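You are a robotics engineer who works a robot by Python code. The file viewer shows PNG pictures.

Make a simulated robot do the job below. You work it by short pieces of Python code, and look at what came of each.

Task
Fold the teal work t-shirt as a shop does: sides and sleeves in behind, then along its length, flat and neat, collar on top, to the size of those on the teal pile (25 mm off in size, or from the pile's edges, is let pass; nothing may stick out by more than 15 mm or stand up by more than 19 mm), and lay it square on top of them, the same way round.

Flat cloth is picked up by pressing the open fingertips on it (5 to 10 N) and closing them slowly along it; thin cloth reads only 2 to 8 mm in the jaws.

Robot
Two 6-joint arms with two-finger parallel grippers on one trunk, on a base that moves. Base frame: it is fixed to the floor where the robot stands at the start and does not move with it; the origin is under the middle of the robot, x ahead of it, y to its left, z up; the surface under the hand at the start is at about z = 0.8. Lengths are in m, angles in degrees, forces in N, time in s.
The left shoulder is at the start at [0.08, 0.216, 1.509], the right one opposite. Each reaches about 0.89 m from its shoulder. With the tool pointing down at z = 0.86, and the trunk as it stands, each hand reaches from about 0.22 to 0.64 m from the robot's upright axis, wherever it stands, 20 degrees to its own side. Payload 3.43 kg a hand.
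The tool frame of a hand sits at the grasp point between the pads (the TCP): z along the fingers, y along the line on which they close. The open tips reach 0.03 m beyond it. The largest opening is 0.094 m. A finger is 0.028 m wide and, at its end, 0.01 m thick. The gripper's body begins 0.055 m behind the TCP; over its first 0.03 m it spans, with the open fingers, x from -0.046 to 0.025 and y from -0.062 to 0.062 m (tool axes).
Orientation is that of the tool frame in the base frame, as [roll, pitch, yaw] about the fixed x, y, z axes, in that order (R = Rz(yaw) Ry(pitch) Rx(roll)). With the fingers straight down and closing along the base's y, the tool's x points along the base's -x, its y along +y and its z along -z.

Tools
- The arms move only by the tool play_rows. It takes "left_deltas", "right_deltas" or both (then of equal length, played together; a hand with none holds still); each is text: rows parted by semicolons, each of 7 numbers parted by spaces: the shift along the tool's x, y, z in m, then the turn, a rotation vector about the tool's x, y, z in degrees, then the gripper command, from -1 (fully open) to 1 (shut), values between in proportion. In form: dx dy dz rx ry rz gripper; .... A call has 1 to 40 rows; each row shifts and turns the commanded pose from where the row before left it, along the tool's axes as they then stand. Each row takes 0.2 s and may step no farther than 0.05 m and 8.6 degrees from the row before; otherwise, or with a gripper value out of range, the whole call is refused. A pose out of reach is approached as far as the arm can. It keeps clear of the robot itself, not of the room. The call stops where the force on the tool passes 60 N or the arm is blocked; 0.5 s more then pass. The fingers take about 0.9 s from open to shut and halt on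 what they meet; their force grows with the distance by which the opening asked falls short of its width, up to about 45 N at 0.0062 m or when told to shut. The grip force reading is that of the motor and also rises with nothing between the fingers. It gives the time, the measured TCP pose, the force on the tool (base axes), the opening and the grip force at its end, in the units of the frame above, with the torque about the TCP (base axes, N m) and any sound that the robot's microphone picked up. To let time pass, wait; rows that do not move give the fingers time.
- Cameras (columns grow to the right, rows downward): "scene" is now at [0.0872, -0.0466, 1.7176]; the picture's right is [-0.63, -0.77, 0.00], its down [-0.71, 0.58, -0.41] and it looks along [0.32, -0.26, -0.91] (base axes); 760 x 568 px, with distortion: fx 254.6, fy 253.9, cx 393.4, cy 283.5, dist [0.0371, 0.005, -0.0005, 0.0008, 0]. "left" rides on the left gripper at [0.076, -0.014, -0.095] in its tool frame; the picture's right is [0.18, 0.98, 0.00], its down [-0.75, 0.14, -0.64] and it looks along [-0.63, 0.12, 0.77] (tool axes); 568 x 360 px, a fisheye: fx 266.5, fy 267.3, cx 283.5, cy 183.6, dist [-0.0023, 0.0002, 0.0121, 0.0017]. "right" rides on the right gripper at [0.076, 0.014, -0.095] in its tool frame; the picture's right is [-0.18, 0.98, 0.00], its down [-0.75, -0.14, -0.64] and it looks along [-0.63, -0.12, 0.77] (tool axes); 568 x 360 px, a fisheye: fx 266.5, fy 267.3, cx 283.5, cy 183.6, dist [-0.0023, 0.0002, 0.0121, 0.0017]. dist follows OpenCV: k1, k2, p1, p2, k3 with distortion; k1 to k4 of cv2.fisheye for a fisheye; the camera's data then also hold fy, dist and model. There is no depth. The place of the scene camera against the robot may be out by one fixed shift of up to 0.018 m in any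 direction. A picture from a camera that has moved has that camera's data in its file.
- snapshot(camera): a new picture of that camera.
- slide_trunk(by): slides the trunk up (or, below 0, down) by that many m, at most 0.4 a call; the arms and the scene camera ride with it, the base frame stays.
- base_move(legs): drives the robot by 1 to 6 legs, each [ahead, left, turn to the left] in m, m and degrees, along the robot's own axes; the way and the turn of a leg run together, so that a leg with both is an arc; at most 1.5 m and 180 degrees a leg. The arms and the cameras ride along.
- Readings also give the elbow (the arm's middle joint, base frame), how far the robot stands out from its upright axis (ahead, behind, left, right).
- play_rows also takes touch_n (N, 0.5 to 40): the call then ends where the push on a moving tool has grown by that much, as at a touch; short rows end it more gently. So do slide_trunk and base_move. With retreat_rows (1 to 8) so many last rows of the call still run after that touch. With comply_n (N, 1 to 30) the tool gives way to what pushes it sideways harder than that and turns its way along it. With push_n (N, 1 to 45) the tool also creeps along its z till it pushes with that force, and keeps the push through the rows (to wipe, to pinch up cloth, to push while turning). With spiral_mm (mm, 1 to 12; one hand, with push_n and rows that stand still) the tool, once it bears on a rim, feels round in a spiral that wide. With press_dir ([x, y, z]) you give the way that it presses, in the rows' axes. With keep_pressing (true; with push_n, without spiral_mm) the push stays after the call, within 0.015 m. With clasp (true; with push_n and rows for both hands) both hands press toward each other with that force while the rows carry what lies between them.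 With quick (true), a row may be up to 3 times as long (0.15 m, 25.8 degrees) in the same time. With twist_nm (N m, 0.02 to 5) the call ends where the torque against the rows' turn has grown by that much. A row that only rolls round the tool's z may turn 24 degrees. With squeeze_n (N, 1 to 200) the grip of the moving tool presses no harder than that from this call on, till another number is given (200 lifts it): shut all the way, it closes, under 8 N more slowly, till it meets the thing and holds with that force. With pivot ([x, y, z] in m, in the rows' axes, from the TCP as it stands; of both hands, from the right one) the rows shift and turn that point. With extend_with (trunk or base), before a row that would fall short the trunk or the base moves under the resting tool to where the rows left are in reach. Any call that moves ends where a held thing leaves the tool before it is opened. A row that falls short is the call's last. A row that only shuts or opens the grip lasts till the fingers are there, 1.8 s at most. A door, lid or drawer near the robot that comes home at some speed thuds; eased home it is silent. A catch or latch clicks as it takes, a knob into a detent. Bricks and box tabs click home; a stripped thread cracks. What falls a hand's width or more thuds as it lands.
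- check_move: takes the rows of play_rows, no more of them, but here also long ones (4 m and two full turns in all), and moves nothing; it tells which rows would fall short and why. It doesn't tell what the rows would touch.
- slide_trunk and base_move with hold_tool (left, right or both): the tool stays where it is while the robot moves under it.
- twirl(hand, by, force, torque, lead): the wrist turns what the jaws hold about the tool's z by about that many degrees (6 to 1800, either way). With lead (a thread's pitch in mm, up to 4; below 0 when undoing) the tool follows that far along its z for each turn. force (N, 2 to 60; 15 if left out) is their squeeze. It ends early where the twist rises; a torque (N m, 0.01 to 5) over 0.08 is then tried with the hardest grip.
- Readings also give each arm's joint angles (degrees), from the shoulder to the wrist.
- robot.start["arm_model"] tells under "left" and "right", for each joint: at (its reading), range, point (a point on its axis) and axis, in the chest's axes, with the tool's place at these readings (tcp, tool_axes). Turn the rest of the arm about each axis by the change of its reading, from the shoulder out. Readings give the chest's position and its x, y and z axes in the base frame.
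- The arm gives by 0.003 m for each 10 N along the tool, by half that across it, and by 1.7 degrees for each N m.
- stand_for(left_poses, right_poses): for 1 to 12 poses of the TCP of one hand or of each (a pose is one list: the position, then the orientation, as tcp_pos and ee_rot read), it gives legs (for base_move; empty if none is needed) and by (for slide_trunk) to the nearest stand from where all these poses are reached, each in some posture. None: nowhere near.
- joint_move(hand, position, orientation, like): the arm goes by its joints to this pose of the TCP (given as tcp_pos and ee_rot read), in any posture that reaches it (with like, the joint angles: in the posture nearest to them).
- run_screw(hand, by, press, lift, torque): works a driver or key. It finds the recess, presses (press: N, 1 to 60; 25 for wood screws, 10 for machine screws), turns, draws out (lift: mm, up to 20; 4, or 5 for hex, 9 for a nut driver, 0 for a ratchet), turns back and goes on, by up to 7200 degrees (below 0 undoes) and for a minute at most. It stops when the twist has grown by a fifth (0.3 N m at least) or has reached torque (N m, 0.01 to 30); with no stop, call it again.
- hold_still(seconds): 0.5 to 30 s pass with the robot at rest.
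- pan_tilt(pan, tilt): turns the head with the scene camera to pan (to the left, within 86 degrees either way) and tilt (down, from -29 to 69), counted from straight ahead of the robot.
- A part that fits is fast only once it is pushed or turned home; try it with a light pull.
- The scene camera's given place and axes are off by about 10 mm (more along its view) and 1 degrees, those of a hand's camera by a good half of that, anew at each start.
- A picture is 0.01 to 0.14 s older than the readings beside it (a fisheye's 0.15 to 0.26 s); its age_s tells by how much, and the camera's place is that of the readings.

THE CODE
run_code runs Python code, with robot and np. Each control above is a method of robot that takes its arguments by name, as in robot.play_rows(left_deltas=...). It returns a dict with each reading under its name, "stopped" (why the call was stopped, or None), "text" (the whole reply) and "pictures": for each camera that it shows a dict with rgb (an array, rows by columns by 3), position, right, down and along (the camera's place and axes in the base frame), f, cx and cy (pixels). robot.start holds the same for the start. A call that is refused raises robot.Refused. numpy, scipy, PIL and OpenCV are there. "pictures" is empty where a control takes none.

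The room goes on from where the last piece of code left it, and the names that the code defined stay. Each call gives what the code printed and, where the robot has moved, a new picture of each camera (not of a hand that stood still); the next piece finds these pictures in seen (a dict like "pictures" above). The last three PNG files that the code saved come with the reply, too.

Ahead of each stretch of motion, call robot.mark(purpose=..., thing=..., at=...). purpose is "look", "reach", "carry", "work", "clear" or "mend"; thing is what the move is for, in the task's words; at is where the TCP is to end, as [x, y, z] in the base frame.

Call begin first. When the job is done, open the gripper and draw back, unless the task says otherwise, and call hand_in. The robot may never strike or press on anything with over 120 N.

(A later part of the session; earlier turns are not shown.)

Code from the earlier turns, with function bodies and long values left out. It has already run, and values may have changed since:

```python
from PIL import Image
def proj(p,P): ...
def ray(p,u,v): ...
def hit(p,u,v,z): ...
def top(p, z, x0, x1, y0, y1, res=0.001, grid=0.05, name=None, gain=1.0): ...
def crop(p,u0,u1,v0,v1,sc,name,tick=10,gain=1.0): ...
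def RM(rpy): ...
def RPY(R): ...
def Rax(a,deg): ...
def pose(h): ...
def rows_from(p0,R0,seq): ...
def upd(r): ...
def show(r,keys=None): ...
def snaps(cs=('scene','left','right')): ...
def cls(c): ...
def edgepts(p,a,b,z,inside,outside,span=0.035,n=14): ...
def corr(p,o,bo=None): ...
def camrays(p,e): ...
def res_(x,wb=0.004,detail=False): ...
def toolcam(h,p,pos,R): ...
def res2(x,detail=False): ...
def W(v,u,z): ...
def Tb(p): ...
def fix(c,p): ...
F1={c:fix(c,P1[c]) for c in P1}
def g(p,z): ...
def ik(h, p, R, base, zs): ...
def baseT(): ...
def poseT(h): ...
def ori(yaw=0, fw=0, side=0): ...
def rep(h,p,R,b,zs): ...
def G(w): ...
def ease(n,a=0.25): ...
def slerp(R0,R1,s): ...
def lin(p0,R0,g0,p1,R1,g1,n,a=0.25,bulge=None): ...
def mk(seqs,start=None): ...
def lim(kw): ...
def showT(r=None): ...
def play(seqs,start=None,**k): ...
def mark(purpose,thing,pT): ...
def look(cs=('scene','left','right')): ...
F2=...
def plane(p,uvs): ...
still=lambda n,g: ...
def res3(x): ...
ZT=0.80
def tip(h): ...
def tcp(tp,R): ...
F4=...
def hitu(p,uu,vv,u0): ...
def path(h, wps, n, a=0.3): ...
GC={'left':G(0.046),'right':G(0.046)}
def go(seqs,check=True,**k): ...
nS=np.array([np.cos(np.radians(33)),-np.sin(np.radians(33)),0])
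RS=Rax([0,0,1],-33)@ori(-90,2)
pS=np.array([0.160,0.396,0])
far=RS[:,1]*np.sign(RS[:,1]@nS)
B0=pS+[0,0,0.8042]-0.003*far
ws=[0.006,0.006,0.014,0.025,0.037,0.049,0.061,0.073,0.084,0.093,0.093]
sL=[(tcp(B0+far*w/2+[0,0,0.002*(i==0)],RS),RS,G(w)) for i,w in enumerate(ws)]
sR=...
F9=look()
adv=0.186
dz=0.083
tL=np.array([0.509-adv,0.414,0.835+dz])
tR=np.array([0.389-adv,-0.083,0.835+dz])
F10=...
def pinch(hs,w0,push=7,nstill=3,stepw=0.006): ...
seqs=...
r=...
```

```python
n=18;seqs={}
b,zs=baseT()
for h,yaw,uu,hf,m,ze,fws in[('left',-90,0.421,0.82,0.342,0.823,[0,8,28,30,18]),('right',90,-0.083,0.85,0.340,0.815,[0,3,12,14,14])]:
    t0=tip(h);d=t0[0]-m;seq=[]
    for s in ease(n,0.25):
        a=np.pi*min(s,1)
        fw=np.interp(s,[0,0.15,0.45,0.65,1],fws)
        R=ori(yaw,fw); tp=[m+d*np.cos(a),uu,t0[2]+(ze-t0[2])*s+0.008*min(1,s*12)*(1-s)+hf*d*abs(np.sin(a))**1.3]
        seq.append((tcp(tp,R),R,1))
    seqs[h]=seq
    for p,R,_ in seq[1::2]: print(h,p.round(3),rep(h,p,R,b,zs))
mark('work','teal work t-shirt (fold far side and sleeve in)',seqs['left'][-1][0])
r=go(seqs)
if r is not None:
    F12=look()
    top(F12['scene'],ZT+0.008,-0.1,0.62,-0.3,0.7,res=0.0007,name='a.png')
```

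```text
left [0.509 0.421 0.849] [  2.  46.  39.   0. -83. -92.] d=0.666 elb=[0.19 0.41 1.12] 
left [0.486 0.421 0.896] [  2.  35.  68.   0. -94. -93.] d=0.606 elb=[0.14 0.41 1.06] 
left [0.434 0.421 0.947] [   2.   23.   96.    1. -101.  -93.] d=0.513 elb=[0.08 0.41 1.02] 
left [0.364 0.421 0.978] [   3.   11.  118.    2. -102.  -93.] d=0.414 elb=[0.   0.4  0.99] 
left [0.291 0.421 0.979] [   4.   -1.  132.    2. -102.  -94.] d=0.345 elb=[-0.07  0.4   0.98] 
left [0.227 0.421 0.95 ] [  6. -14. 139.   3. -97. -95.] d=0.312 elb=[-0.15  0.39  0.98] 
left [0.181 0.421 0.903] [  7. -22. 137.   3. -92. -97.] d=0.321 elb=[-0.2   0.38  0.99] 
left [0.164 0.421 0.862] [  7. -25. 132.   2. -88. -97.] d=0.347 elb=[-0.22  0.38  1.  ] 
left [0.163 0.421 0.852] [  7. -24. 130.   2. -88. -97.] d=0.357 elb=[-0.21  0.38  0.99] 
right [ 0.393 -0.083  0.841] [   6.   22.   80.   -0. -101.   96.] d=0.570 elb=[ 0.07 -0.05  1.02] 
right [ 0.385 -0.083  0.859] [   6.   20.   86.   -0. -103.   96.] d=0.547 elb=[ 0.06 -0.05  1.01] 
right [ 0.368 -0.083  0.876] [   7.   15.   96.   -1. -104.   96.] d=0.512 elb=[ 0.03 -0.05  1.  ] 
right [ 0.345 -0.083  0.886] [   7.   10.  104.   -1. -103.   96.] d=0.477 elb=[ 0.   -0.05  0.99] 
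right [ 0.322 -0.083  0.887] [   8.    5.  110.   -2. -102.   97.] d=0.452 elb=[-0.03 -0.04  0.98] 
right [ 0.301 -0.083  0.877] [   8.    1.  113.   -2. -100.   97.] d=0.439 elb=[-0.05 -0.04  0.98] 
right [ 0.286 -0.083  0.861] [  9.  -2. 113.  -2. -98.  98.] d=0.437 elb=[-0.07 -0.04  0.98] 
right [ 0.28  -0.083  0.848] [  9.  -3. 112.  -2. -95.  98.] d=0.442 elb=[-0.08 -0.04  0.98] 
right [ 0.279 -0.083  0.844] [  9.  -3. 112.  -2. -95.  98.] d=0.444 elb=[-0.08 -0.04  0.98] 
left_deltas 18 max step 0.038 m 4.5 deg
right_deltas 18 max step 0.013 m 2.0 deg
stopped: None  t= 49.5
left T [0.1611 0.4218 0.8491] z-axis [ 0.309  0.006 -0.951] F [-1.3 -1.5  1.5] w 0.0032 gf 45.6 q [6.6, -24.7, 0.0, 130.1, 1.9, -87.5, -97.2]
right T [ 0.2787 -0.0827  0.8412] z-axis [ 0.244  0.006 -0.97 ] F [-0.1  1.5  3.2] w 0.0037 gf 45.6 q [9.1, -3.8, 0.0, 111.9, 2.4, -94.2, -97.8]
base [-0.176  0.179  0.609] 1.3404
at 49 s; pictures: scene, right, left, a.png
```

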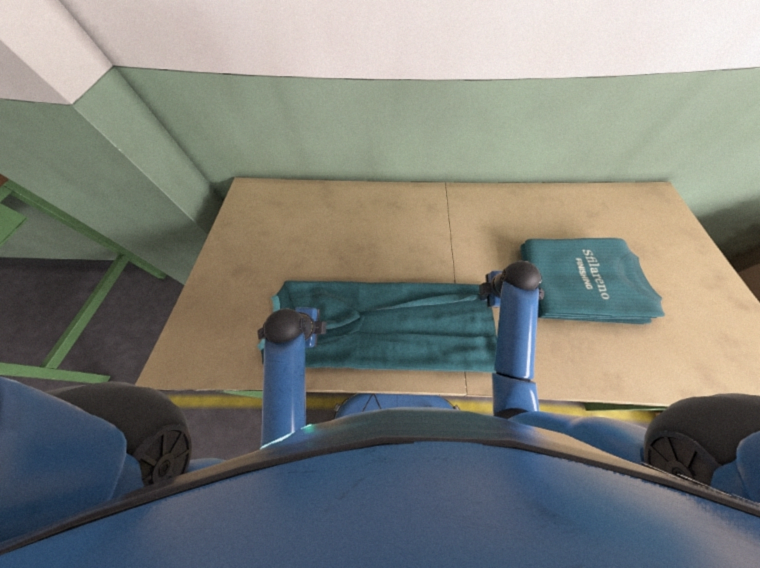

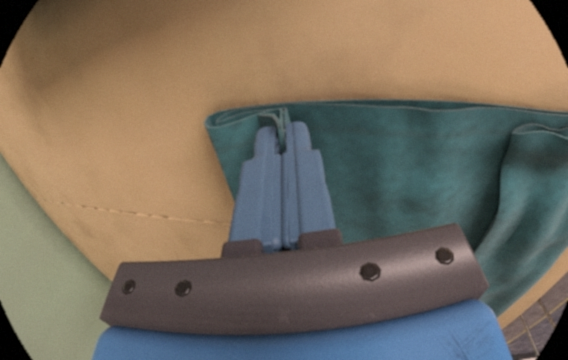

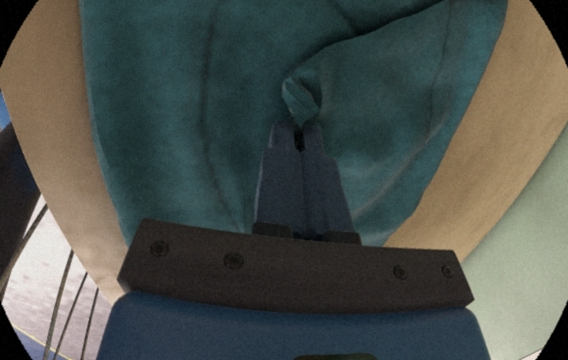

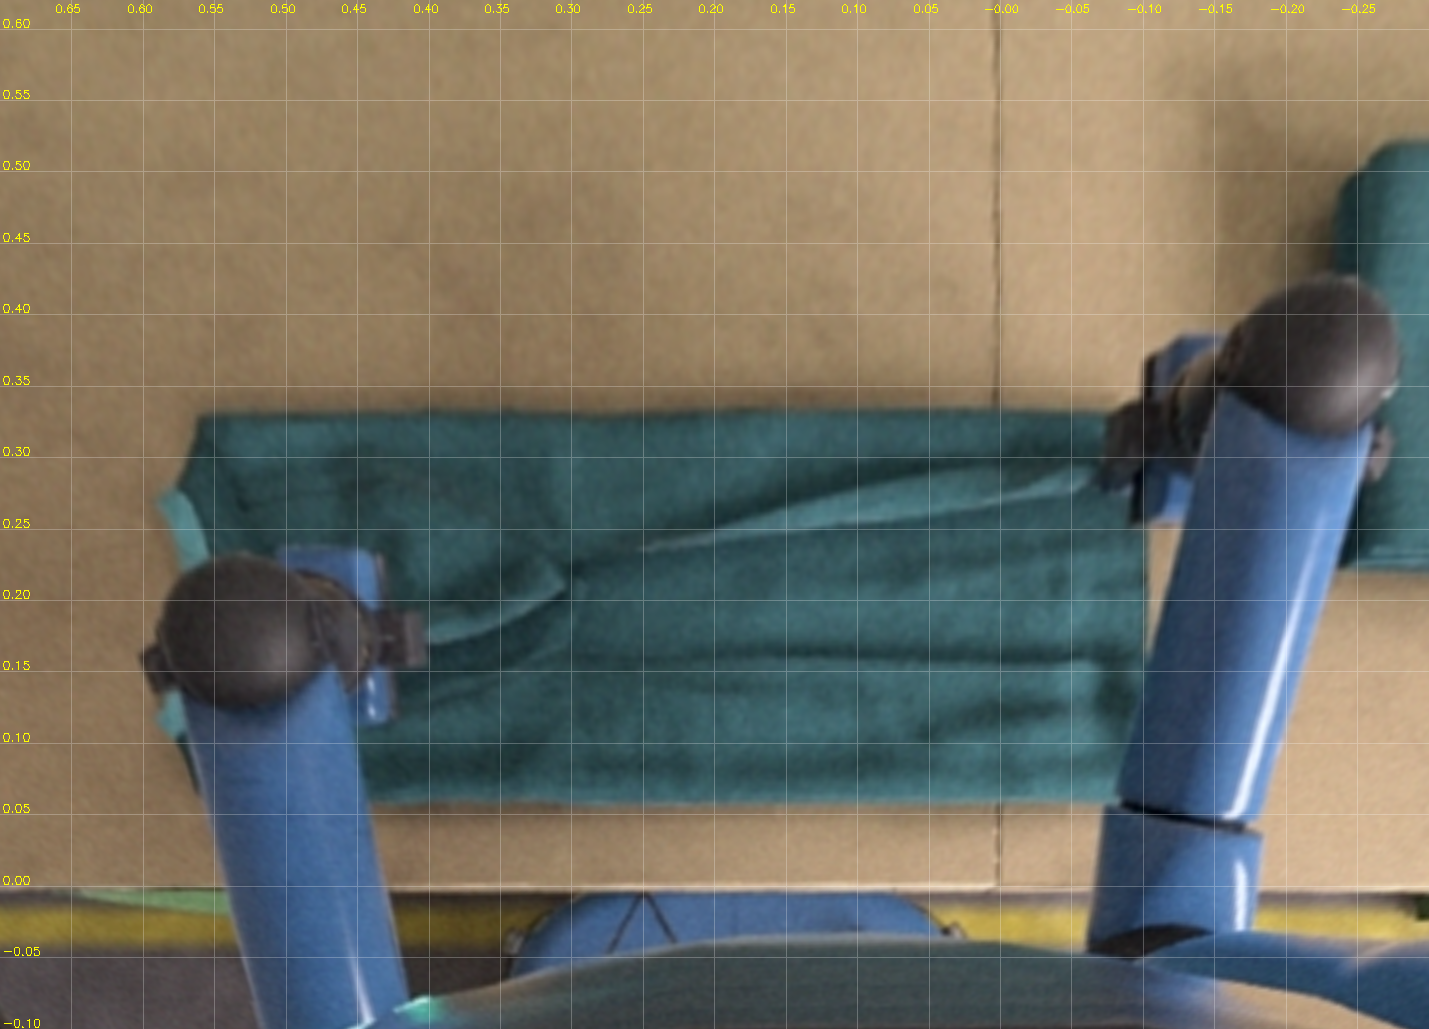

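```python
seqs={}
for h,yaw,uu,fw0 in[('left',-90,0.421,18),('right',90,-0.083,14)]:
    t0=tip(h);seq=[]
    for s,w,dz_,dv in zip([0.15,0.35,0.55,0.75,0.9,1,1],[0.014,0.024,0.032,0.032,0.032,0.032,0.032],[0.002,0.003,0.004,0.008,0.016,0.025,0.030],[0.002,0.006,0.010,0.010,0.009,0.005,0.0]):
        R=ori(yaw,fw0*(1-s)); seq.append((tcp([t0[0]-dv,uu,t0[2]+dz_],R),R,G(w)))
    seqs[h]=seq
mark('clear','teal work t-shirt (let go of far side)',seqs['left'][-1][0])
r=go(seqs)
if r is not None:
    F13=look()
    top(F13['scene'],ZT+0.008,-0.05,0.45,-0.3,0.7,res=0.0007,name='a.png',gain=1.3)
    a=top(F13['left'],0.822,0.04,0.36,0.26,0.56,res=0.0004,grid=0.02,gain=1.8);b_=top(F13['right'],0.815,0.08,0.40,-0.16,0.14,res=0.0004,grid=0.02,gain=1.3)
    Image.fromarray(np.hstack([a[:800],b_[:800]])).save('b.png')
    Image.fromarray(np.hstack([crop(F13['left'],160,460,0,240,3,None,tick=20,gain=1.7),crop(F13['right'],150,450,0,240,3,None,tick=20,gain=1.3)])).save('c.png')
```

```text
left_deltas 7 max step 0.010 m 3.6 deg
right_deltas 7 max step 0.010 m 2.8 deg
left hand would fall short: row 7 (row 7: joint 5 at its end (1 is at the shoulder); short by 0.007 m and 0.0 degrees; the last pose is in reach with the trunk moved by 0.05 m; with extend_with the robot looks for a place from which the rows are in reach)
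at 49 s; pictures: scene
```

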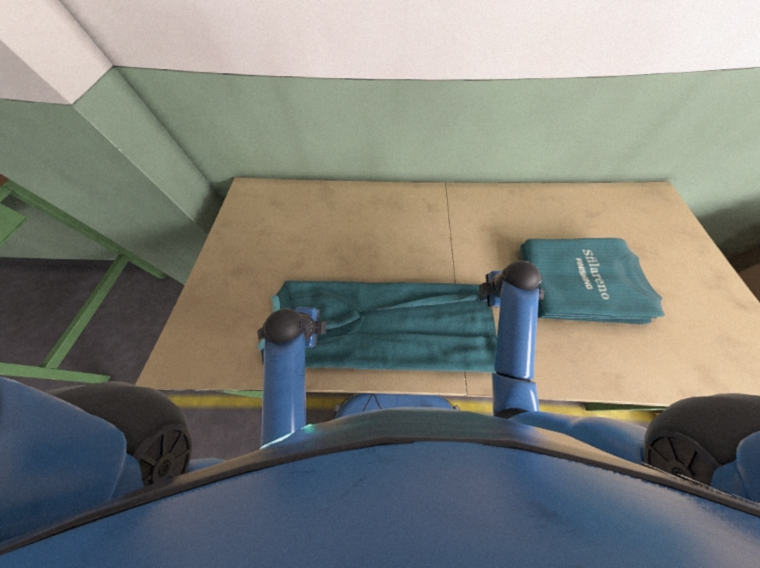

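```python
seqs={}
for h,yaw,uu,fw0 in[('left',-90,0.421,18),('right',90,-0.083,14)]:
    t0=tip(h);seq=[]
    for s,w,dz_,dv in zip([0.2,0.45,0.7,0.9,1],[0.014,0.024,0.032,0.032,0.032],[0.002,0.003,0.004,0.006,0.008],[0.002,0.006,0.010,0.010,0.010]):
        R=ori(yaw,fw0*(1-s)); seq.append((tcp([t0[0]-dv,uu,t0[2]+dz_],R),R,G(w)))
    seqs[h]=seq
mark('clear','teal work t-shirt (let go of far side)',seqs['left'][-1][0]+[0,0,0.05])
r=go(seqs)
if r is not None:
    r=upd(robot.slide_trunk(by=0.05)); showT(r)
    F13=look()
    top(F13['scene'],ZT+0.008,-0.05,0.45,-0.3,0.7,res=0.0007,name='a.png',gain=1.3)
    a=top(F13['left'],0.822,0.04,0.36,0.26,0.56,res=0.0004,grid=0.02,gain=1.8);b_=top(F13['right'],0.815,0.08,0.40,-0.16,0.14,res=0.0004,grid=0.02,gain=1.3)
    Image.fromarray(np.hstack([a[:800],b_[:800]])).save('b.png')
    Image.fromarray(np.hstack([crop(F13['left'],160,460,0,240,3,None,tick=20,gain=1.7),crop(F13['right'],150,450,0,240,3,None,tick=20,gain=1.3)])).save('c.png')
```

```text
left_deltas 5 max step 0.003 m 4.5 deg
right_deltas 5 max step 0.003 m 3.5 deg
stopped: None  t= 50.9
left T [0.1607 0.4212 0.8587] z-axis [-0.003 -0.005 -1.   ] F [-0.8 -1.4  0.7] w 0.0322 gf 0.0 q [5.2, -13.3, 0.0, 125.3, 0.3, -112.2, -95.9]
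right T [ 0.2764 -0.0827  0.8485] z-axis [ 0.    -0.003 -1.   ] F [ 0.3  2.  -0.7] w 0.032 gf 0.0 q [7.8, 3.9, 0.0, 105.8, -0.2, -109.7, -97.5]
base [-0.176  0.179  0.609] 1.3404
stopped: None  t= 52.4
left T [0.1607 0.4213 0.9081] z-axis [-0.003 -0.005 -1.   ] F [-1.4 -0.9 -1.2] w 0.0322 gf 0.2 q [5.3, -13.3, 0.0, 125.2, 0.3, -112.1, -95.9]
right T [ 0.2762 -0.0828  0.8979] z-axis [ 0.    -0.003 -1.   ] F [-0.9 -0.5 -1.2] w 0.032 gf 0.0 q [7.8, 3.9, 0.0, 105.8, -0.2, -109.6, -97.5]
base [-0.176  0.179  0.609] 1.3903
at 52 s; pictures: scene, right, left, a.png, b.png, c.png
```

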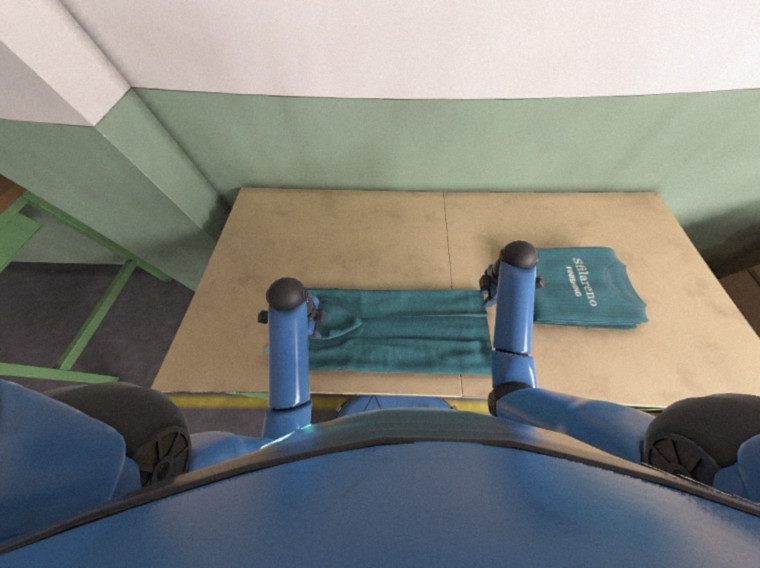

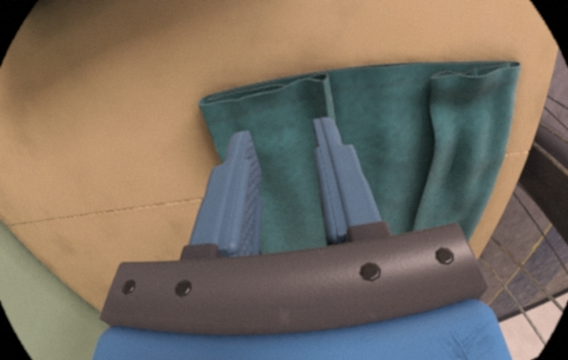

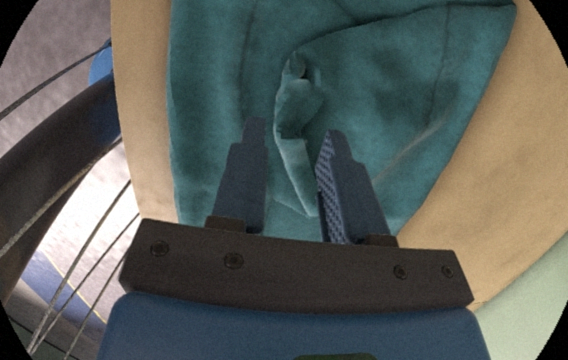

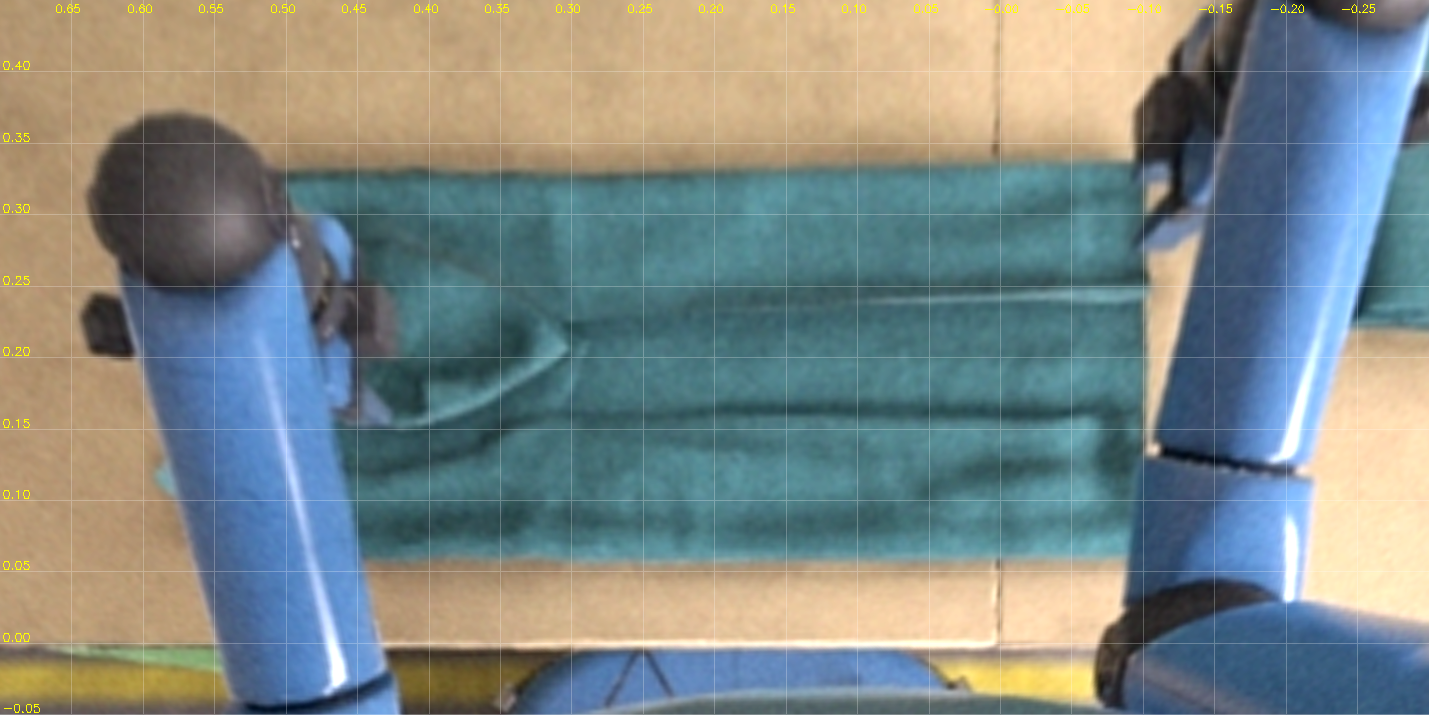

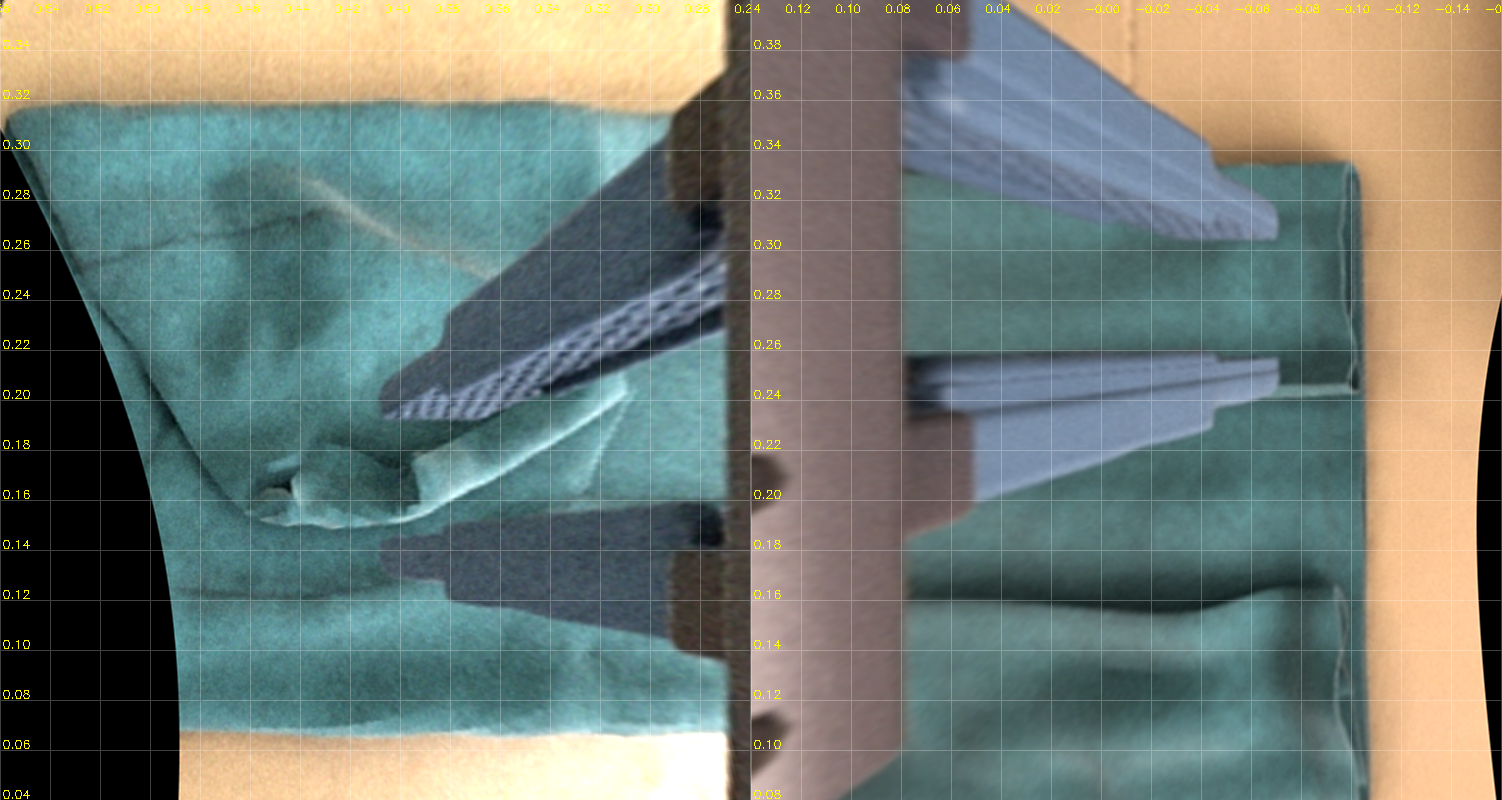

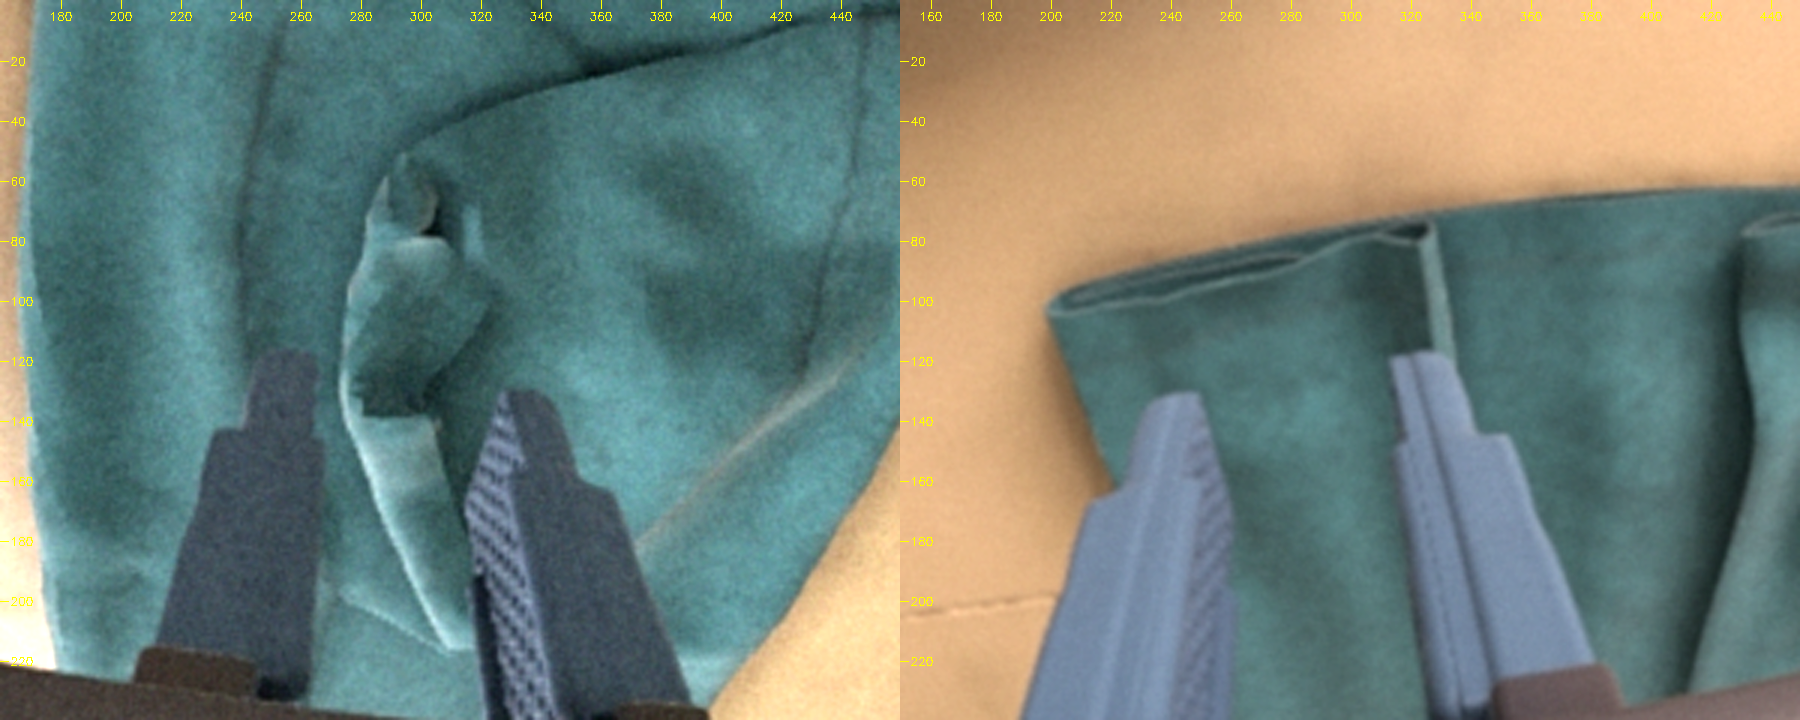

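```python
def spread(h,pc,R,out,zB,w1,n=8,w0=0.006):
    # pc: start centre (v,u); out: unit direction in which finger A travels; finger B stays put
    ax=R[:,1]*np.sign(R[:,1]@np.r_[out,0]); B0=np.r_[pc,zB]-ax*w0/2
    ws=list(w0+(w1-w0)*ease(n,0.15))+[w1]
    ws=[max(w,w0+0.008) for w in ws]
    lag=[w0]+ws[:-1]
    return [(tcp(B0+ax*(0.7*w+0.3*wl)/2,R),R,G(w)) for w,wl in zip(ws,lag)]
RL=Rax([0,0,1],15)@ori(-90,-2);RR=ori(90,-2)
oL=-np.array([np.cos(np.radians(15)),np.sin(np.radians(15))]);oR=np.array([-1.,0])
pL=np.array([0.211,0.425]);pR=np.array([0.312,-0.072])
sL=path('left',[(np.r_[pL-[0.008,0],0.852],RL,G(0.008)),(np.r_[pL,0.825],RL,G(0.006)),(np.r_[pL,0.807],RL,G(0.006))],8)
sR=path('right',[(np.r_[pR-[0.005,0],0.845],RR,G(0.008)),(np.r_[pR,0.822],RR,G(0.006)),(np.r_[pR,0.8045],RR,G(0.006))],8)
def clean(seq):
    return [(p,R,(G(0.006) if g>G(0.013) else g)) for p,R,g in seq]
sL=clean(sL)+spread('left',pL,RL,oL,0.807,0.093);sR=clean(sR)+spread('right',pR,RR,oR,0.8045,0.085)
for s in(sL,sR):
    p,R,g_=s[-1]; s+=[(p+[0,0,dz_],R,g_) for dz_ in(0.006,0.02,0.036,0.045)]
mark('work','teal work t-shirt (smooth the far flap)',sL[-5][0])
r=go({'left':sL,'right':sR})
if r is not None:
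    F14=look()
    top(F14['scene'],ZT+0.008,-0.05,0.45,-0.3,0.7,res=0.0007,name='a.png',gain=1.3)
    a=top(F14['left'],0.818,0.04,0.36,0.26,0.56,res=0.0004,grid=0.02,gain=1.8);b_=top(F14['right'],0.812,0.04,0.36,-0.16,0.14,res=0.0004,grid=0.02,gain=1.3)
    Image.fromarray(np.hstack([a[:800],b_[:800]])).save('b.png')
```

```text
left_deltas 21 max step 0.017 m 4.5 deg
right_deltas 21 max step 0.016 m 0.7 deg
stopped: None  t= 56.9
left T [0.1699 0.414  0.8844] z-axis [-0.033 -0.005 -0.999] F [-0.4 -0.4 -0.5] w 0.0927 gf 0.0 q [3.4, -11.8, 0.0, 119.5, 0.2, -109.6, -78.9]
right T [ 0.2729 -0.0719  0.8818] z-axis [-0.031  0.002 -1.   ] F [-0.4  2.  -1.6] w 0.0846 gf 0.0 q [6.2, 3.7, 0.0, 103.0, 0.0, -108.5, -95.5]
base [-0.176  0.179  0.609] 1.3902
at 57 s; pictures: scene, right, left, a.png, b.png
```

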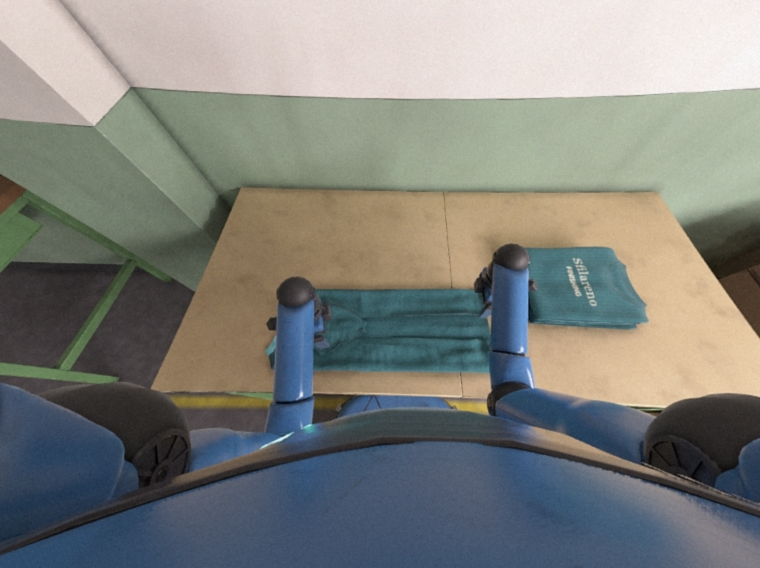

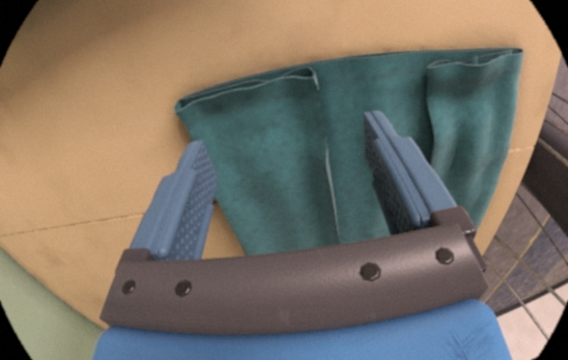

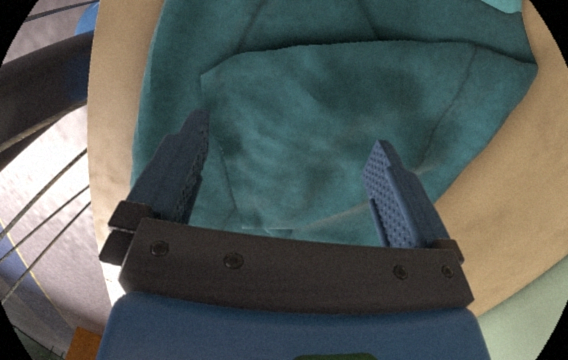

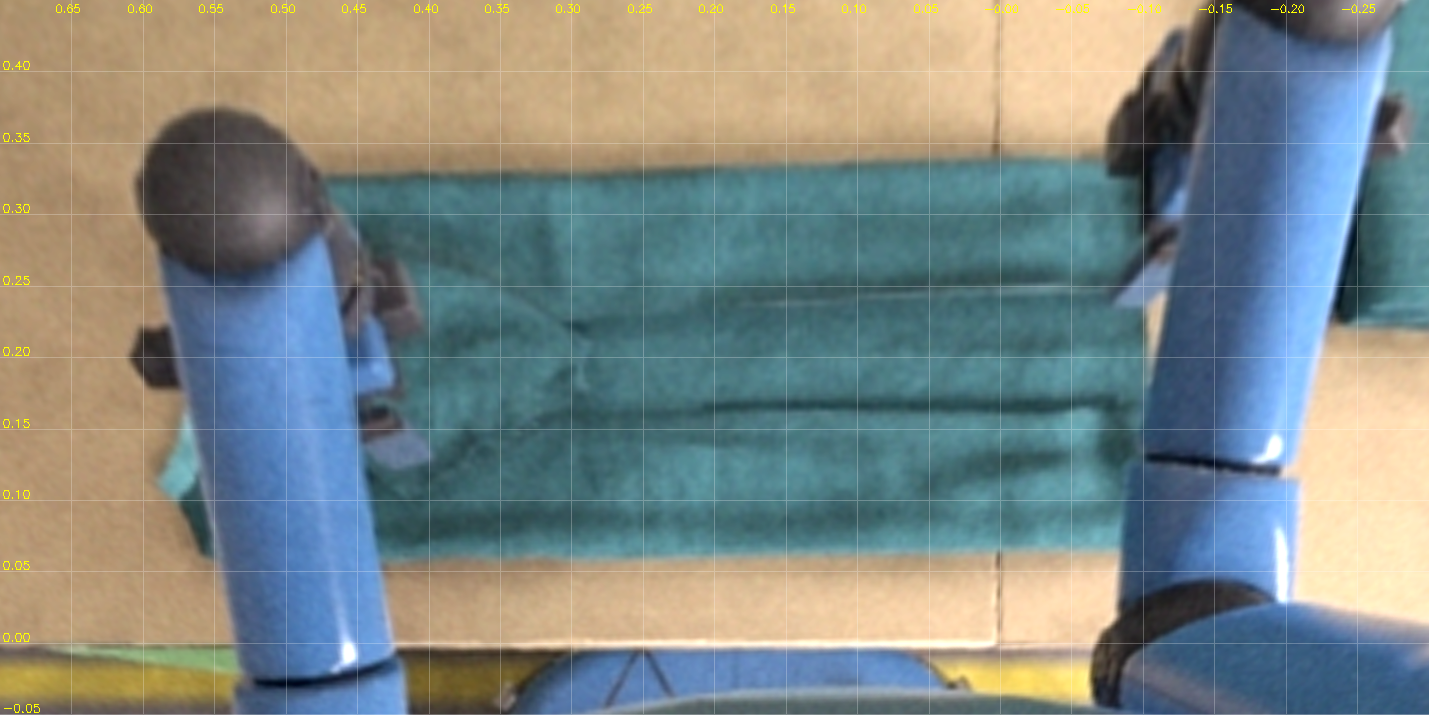

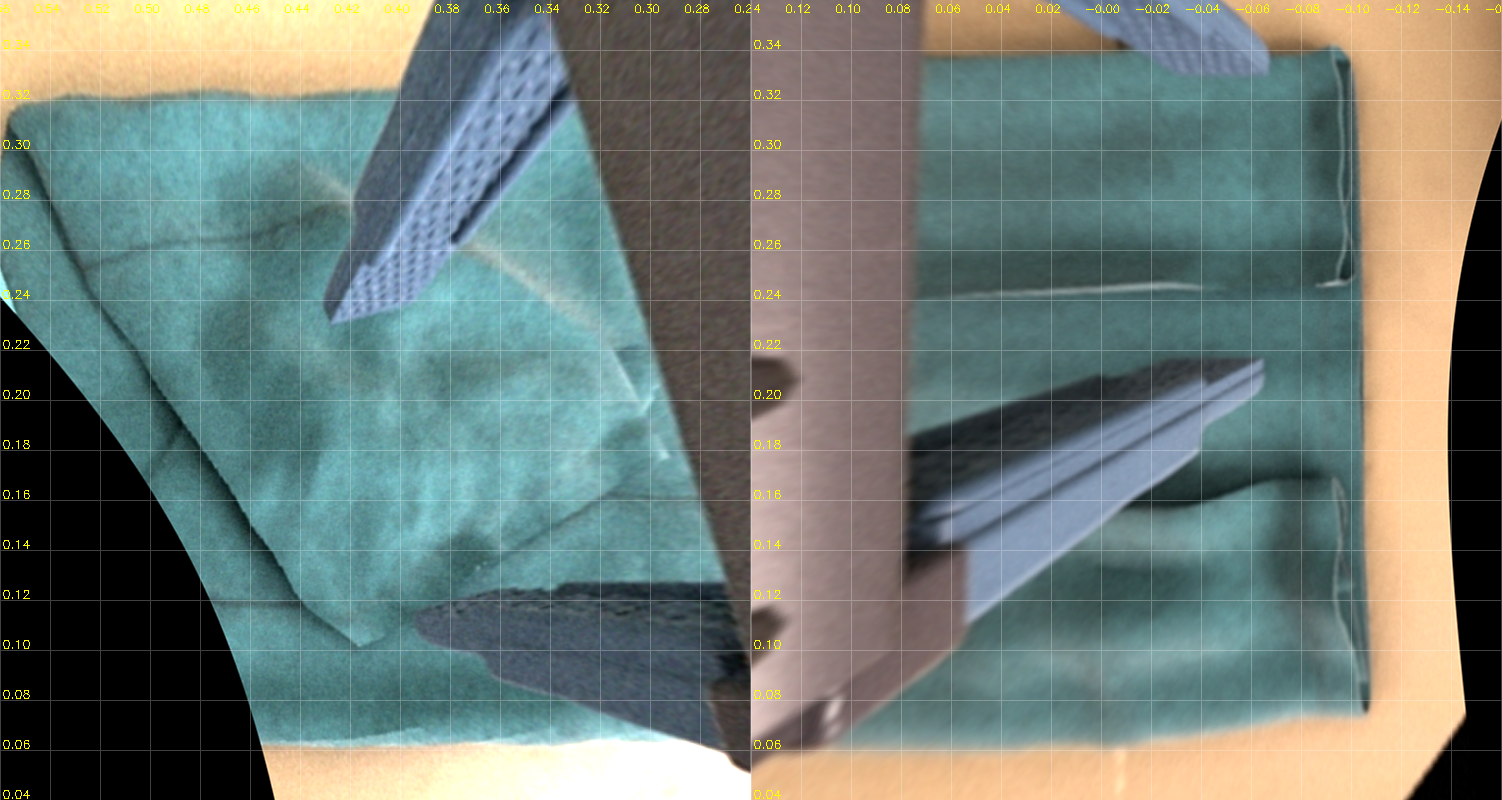

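```python
def segd(a,b,c,d):
    t=np.linspace(0,1,12)[:,None];A=a+(b-a)*t;Bq=c+(d-c)*t
    return np.linalg.norm(A[:,None]-Bq[None],axis=2).min()
def caps(h,p,R,b,zs):
    k=ik(h,p,R,b,zs);p=np.asarray(p,float);s=1 if h=='left' else -1
    cam=p+R@np.array([0.076,-0.014*s,-0.095])
    e,w=k['elbow'],k['wrist']
    return k,{'up':(k['sh'],e,0.05),'fore':(e,w,0.037),'wr':(w,p-0.09*R[:,2]-0.01*R[:,0],0.042),'bar':(p+R@[-0.01,-0.045,-0.07],p+R@[-0.01,0.045,-0.07],0.036),'cam':(cam,cam,0.028),'fing':(p-0.05*R[:,2],p+0.03*R[:,2],0.02)}
def both(tL,RL,tR,RR,b,zs,nm=''):
    kL,cL=caps('left',tcp(tL,RL),RL,b,zs);kR,cR=caps('right',tcp(tR,RR),RR,b,zs)
    m=min((segd(*cL[i][:2],*cR[j][:2])-cL[i][2]-cR[j][2],i,j) for i in cL for j in cR)
    col=(np.array([b[0],b[1],0.7]),np.array([b[0],b[1],zs]))
    mb=min(segd(*c[i][:2],*col)-c[i][2]-0.125 for c in(cL,cR) for i in c if i!='up')
    def fl(k):
        q=k['q'];return ('REACH ' if k['d']>0.680 else '')+('J6 ' if abs(q[4])>113 else '')+('J4 ' if q[2]>145 else '')+('J2 ' if q[1]<-64 else '')+('J1 ' if abs(q[0])>105 else '')+('J7 ' if abs(q[5])>168 else '')
    print('%-10s L%s %.3f %s| R%s %.3f %s| gap %.3f %s-%s body %.3f'%(nm,kL['q'].round().astype(int),kL['d'],fl(kL),kR['q'].round().astype(int),kR['d'],fl(kR),*m,mb))
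for psi,zs in[(-40,1.42),(-40,1.39),(-35,1.42)]:
    print('psi',psi,'zs',zs)
    bA=(-0.25,0.23,psi)
    both([0.297,-0.068,0.805],ori(180),[0.105,-0.068,0.805],ori(0),bA,zs,'hem pinch')
    both([0.297,0.03,0.96],ori(180,0,-25),[0.105,0.03,0.96],ori(0,5,10),bA,zs,'hem up')
    bB=(-0.28,0.58,psi)
    both([0.293,0.38,0.96],ori(180,0,-25),[0.10,0.38,0.96],ori(0,5,10),bB,zs,'hem up2')
    both([0.29,0.48,0.83],ori(180,0,0),[0.10,0.48,0.83],ori(0,0,0),bB,zs,'hem down')
    both([0.303,0.50,0.81],ori(180,0,0),[0.085,0.50,0.81],ori(0,0,0),bB,zs,'regrasp')
    bC=(-0.20,-0.28,psi)
    both([0.47,-0.25,1.125],ori(180,0,-35),[0.25,-0.25,1.125],ori(0,0,30),bC,1.508,'hang')
    both([0.47,-0.37,0.99],ori(180,0,-10),[0.25,-0.37,0.99],ori(0,0,20),bC,1.46,'mid')
    both([0.47,-0.49,0.87],ori(180,0,0),[0.25,-0.49,0.87],ori(0,0,0),bC,zs,'laid')
    both([0.47,-0.52,0.855],ori(180,0,0),[0.25,-0.52,0.855],ori(0,0,0),bC,zs,'sweep')
# footprint of the base from the earlier right-hand picture
Fb=dict(F4['right']);top(Fb,0.12,-0.75,0.1,-0.25,0.6,res=0.001,name='a.png',gain=1.3)
print('feet',hit(F10['scene'],279,396,0.03).round(3),hit(F2['scene'],566,372,0.03).round(3),hit(F1['scene'],150,353,0.03).round(3),'pallet',hit(F1['scene'],618,392,0.1).round(3))
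```

```text
psi -40 zs 1.42
hem pinch  L[ -10   35   43    0  -78 -130] 0.659 | R[-29  14  76   0 -90  11] 0.582 | gap 0.073 fore-wr body 0.081
hem up     L[   8   11  104   21 -101 -142] 0.477 | R[ -37   13  105  -11 -113   -2] 0.472 J6 | gap 0.100 fore-bar body 0.065
hem up2    L[  10   14  100   22 -100 -144] 0.496 | R[ -37   16  100  -11 -112   -2] 0.494 | gap 0.098 fore-bar body 0.070
hem down   L[  10   11   84    0  -95 -150] 0.556 | R[-54  19  73   0 -92 -14] 0.591 | gap 0.017 fore-wr body 0.030
regrasp    L[  13   12   80    0  -92 -153] 0.570 | R[-57  18  71   0 -89 -17] 0.596 | gap 0.021 fore-wr body 0.022
hang       L[  46   24   96   40 -118 -166] 0.510 J6 | R[ -54   35   79  -30 -104  -24] 0.572 | gap 0.050 fore-bar body 0.061
mid        L[  21   25   85   10 -107 -158] 0.552 | R[ -45   30   75  -20 -102  -10] 0.585 | gap 0.052 fore-bar body 0.078
laid       L[   5   39   48    0  -87 -145] 0.652 | R[-41  29  65   0 -94  -1] 0.614 | gap 0.050 fore-wr body 0.090
sweep      L[   3   46   31    0  -77 -143] 0.675 | R[-37  29  61   0 -91   3] 0.623 | gap 0.066 fore-wr body 0.101
psi -40 zs 1.39
hem pinch  L[ -10   32   53    0  -85 -130] 0.643 | R[-29  13  82   0 -96  11] 0.562 | gap 0.070 fore-wr body 0.082
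hem up     L[   8   13  108   22 -105 -140] 0.462 | R[ -37   14  109  -12 -118   -3] 0.458 J6 | gap 0.096 fore-bar body 0.069
hem up2    L[  10   16  103   22 -105 -142] 0.482 | R[ -37   18  103  -11 -116   -3] 0.481 J6 | gap 0.093 fore-bar body 0.074
hem down   L[  10   12   89    0 -101 -150] 0.537 | R[-54  19  79   0 -98 -14] 0.573 | gap 0.016 fore-wr body 0.031
regrasp    L[  13   12   85    0  -97 -153] 0.551 | R[-57  17  77   0 -95 -17] 0.577 | gap 0.020 fore-wr body 0.023
hang       L[  46   24   96   40 -118 -166] 0.510 J6 | R[ -54   35   79  -30 -104  -24] 0.572 | gap 0.050 fore-bar body 0.061
mid        L[  21   25   85   10 -107 -158] 0.552 | R[ -45   30   75  -20 -102  -10] 0.585 | gap 0.052 fore-bar body 0.078
laid       L[   5   38   55    0  -93 -145] 0.638 | R[-41  29  70   0 -99  -1] 0.600 | gap 0.047 fore-wr body 0.089
sweep      L[   3   43   43    0  -86 -143] 0.661 | R[-37  29  67   0 -96   3] 0.607 | gap 0.057 fore-wr body 0.099
psi -35 zs 1.42
hem pinch  L[ -15   42   30    0  -72 -130] 0.676 | R[-25  10  81   0 -91  10] 0.567 | gap 0.077 fore-wr body 0.083
hem up     L[   2   14  101   21  -99 -141] 0.493 | R[ -32   10  109  -11 -114   -3] 0.455 J6 | gap 0.104 fore-bar body 0.069
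hem up2    L[   4   17   96   21  -99 -143] 0.512 | R[ -32   13  104  -11 -113   -3] 0.477 | gap 0.101 fore-bar body 0.074
hem down   L[   4   14   80    0  -94 -149] 0.570 | R[-51  16  78   0 -94 -16] 0.577 | gap 0.020 fore-wr body 0.038
regrasp    L[   7   15   76    0  -90 -152] 0.583 | R[-54  15  76   0 -90 -19] 0.583 | gap 0.027 fore-wr body 0.031
hang       L[  39   25   94   39 -116 -165] 0.519 J6 | R[ -50   32   84  -30 -106  -26] 0.556 | gap 0.058 fore-bar body 0.067
mid        L[  14   28   81   10 -105 -157] 0.566 | R[ -41   27   80  -21 -104  -11] 0.569 | gap 0.059 fore-bar body 0.084
laid       L[   0   45   37    0  -82 -145] 0.668 | R[-36  25  71   0 -96  -1] 0.598 | gap 0.056 fore-wr body 0.092
sweep      L[  -3   56   13    0  -68 -142] 0.691 REACH | R[-33  26  68   0 -93   2] 0.606 | gap 0.079 fore-wr body 0.102
feet [0.035 0.816 0.03 ] [ 0.027 -0.816  0.03 ] [0.111 1.746 0.03 ] pallet [-0.068 -1.075  0.1  ]
at 57 s; pictures: a.png
```

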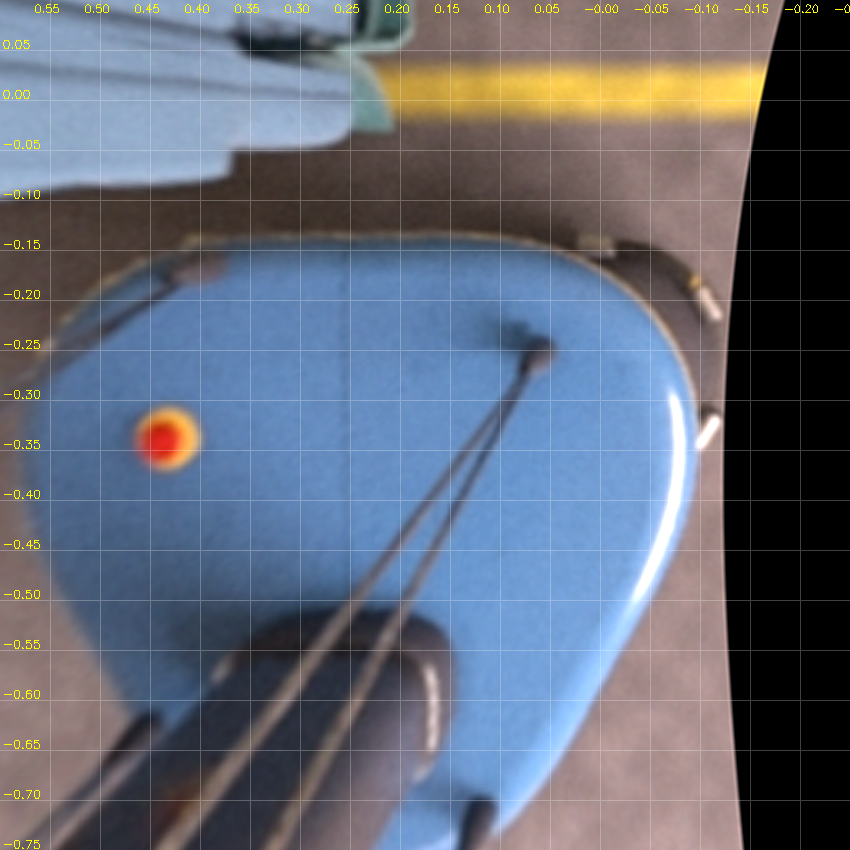

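```python
def drive(v,u,psi,**k):
    b,zs=baseT(); th=psi-b[2]
    d=Rax([0,0,1],-b[2]-th/2)@np.array([v-b[0],u-b[1],0]); x=np.radians(th/2)
    d=d/(np.sinc(x/np.pi))
    r=upd(robot.base_move(legs=[[float(d[0]),float(d[1]),float(th)]],**k)); showT(r); return r
def audit(seqs,step=2):
    b,zs=baseT()
    for i in range(len(seqs['left'])-1,-1,-step):
        (pL,RL_,_),(pR,RR_,_)=seqs['left'][i],seqs['right'][i]
        both(pL+0.03*RL_[:,2],RL_,pR+0.03*RR_[:,2],RR_,b,zs,'row %d'%(i+1))
mark('reach','teal work t-shirt (hem corners)',[0.301,-0.067,0.865])
r=drive(-0.25,0.25,-40)
if not r['stopped']:
    seqs={'left':path('left',[([0.301,-0.067,0.838],ori(180),G(0.05))],11,0.25),'right':path('right',[([0.106,-0.070,0.838],ori(0),G(0.05))],11,0.25)}
    audit(seqs,3)
    r=go(seqs)
    F15=look()
    top(F15['scene'],ZT+0.008,-0.05,0.55,-0.65,0.7,res=0.0009,name='a.png',gain=1.3)
    a=top(F15['left'],0.810,0.04,0.38,-0.2,0.1,res=0.0004,grid=0.02,gain=1.8);b_=top(F15['right'],0.810,0.0,0.34,-0.2,0.1,res=0.0004,grid=0.02,gain=1.3)
    Image.fromarray(np.hstack([a[:850],b_[:850]])).save('b.png')
```

```text
stopped: None  t= 59.0
left T [0.1638 0.2067 0.8844] z-axis [-0.029  0.017 -0.999] F [-1.2  0.3 -0.6] w 0.0927 gf 0.0 q [3.3, -11.8, 0.0, 119.4, 0.2, -109.6, -78.8]
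right T [-0.0703 -0.2307  0.8819] z-axis [-0.02   0.022 -1.   ] F [ 0.3  0.9 -1.2] w 0.0846 gf 0.0 q [6.3, 3.6, 0.0, 103.0, 0.0, -108.5, -95.5]
base [ -0.253   0.251 -39.457] 1.3903
row 11     L[ -11   36   52    0  -88 -129] 0.644 | R[ -26   15   86    0 -101   13] 0.548 | gap 0.075 fore-wr body 0.091
row 8      L[ -10   23   75    0  -98 -116] 0.586 | R[ -20   10   93    0 -103   31] 0.524 | gap 0.123 wr-bar body 0.092
row 5      L[  -6    7   98    0 -106  -99] 0.505 | R[  -9    6   99    0 -106   58] 0.498 | gap 0.217 wr-bar body 0.093
row 2      L[   0   -7  114    0 -109  -83] 0.432 | R[   2    4  103    0 -108   86] 0.485 | gap 0.331 up-up body 0.066
left_deltas 11 max step 0.034 m 7.2 deg
right_deltas 11 max step 0.026 m 5.5 deg
stopped: None  t= 61.7
left T [ 0.3024 -0.0671  0.8675] z-axis [ 0.    -0.003 -1.   ] F [-2.4  0.1 -0.8] w 0.0515 gf 0.0 q [-11.2, 35.9, 0.0, 52.4, 0.1, -88.2, -129.5]
right T [ 0.1074 -0.0699  0.8675] z-axis [ 0.     0.002 -1.   ] F [-1.4 -0.5 -0.6] w 0.0506 gf 0.1 q [-26.1, 14.5, 0.0, 86.4, 0.1, -100.9, -13.2]
base [ -0.251   0.25  -39.384] 1.3903
at 62 s; pictures: scene, right, left, a.png, b.png
```

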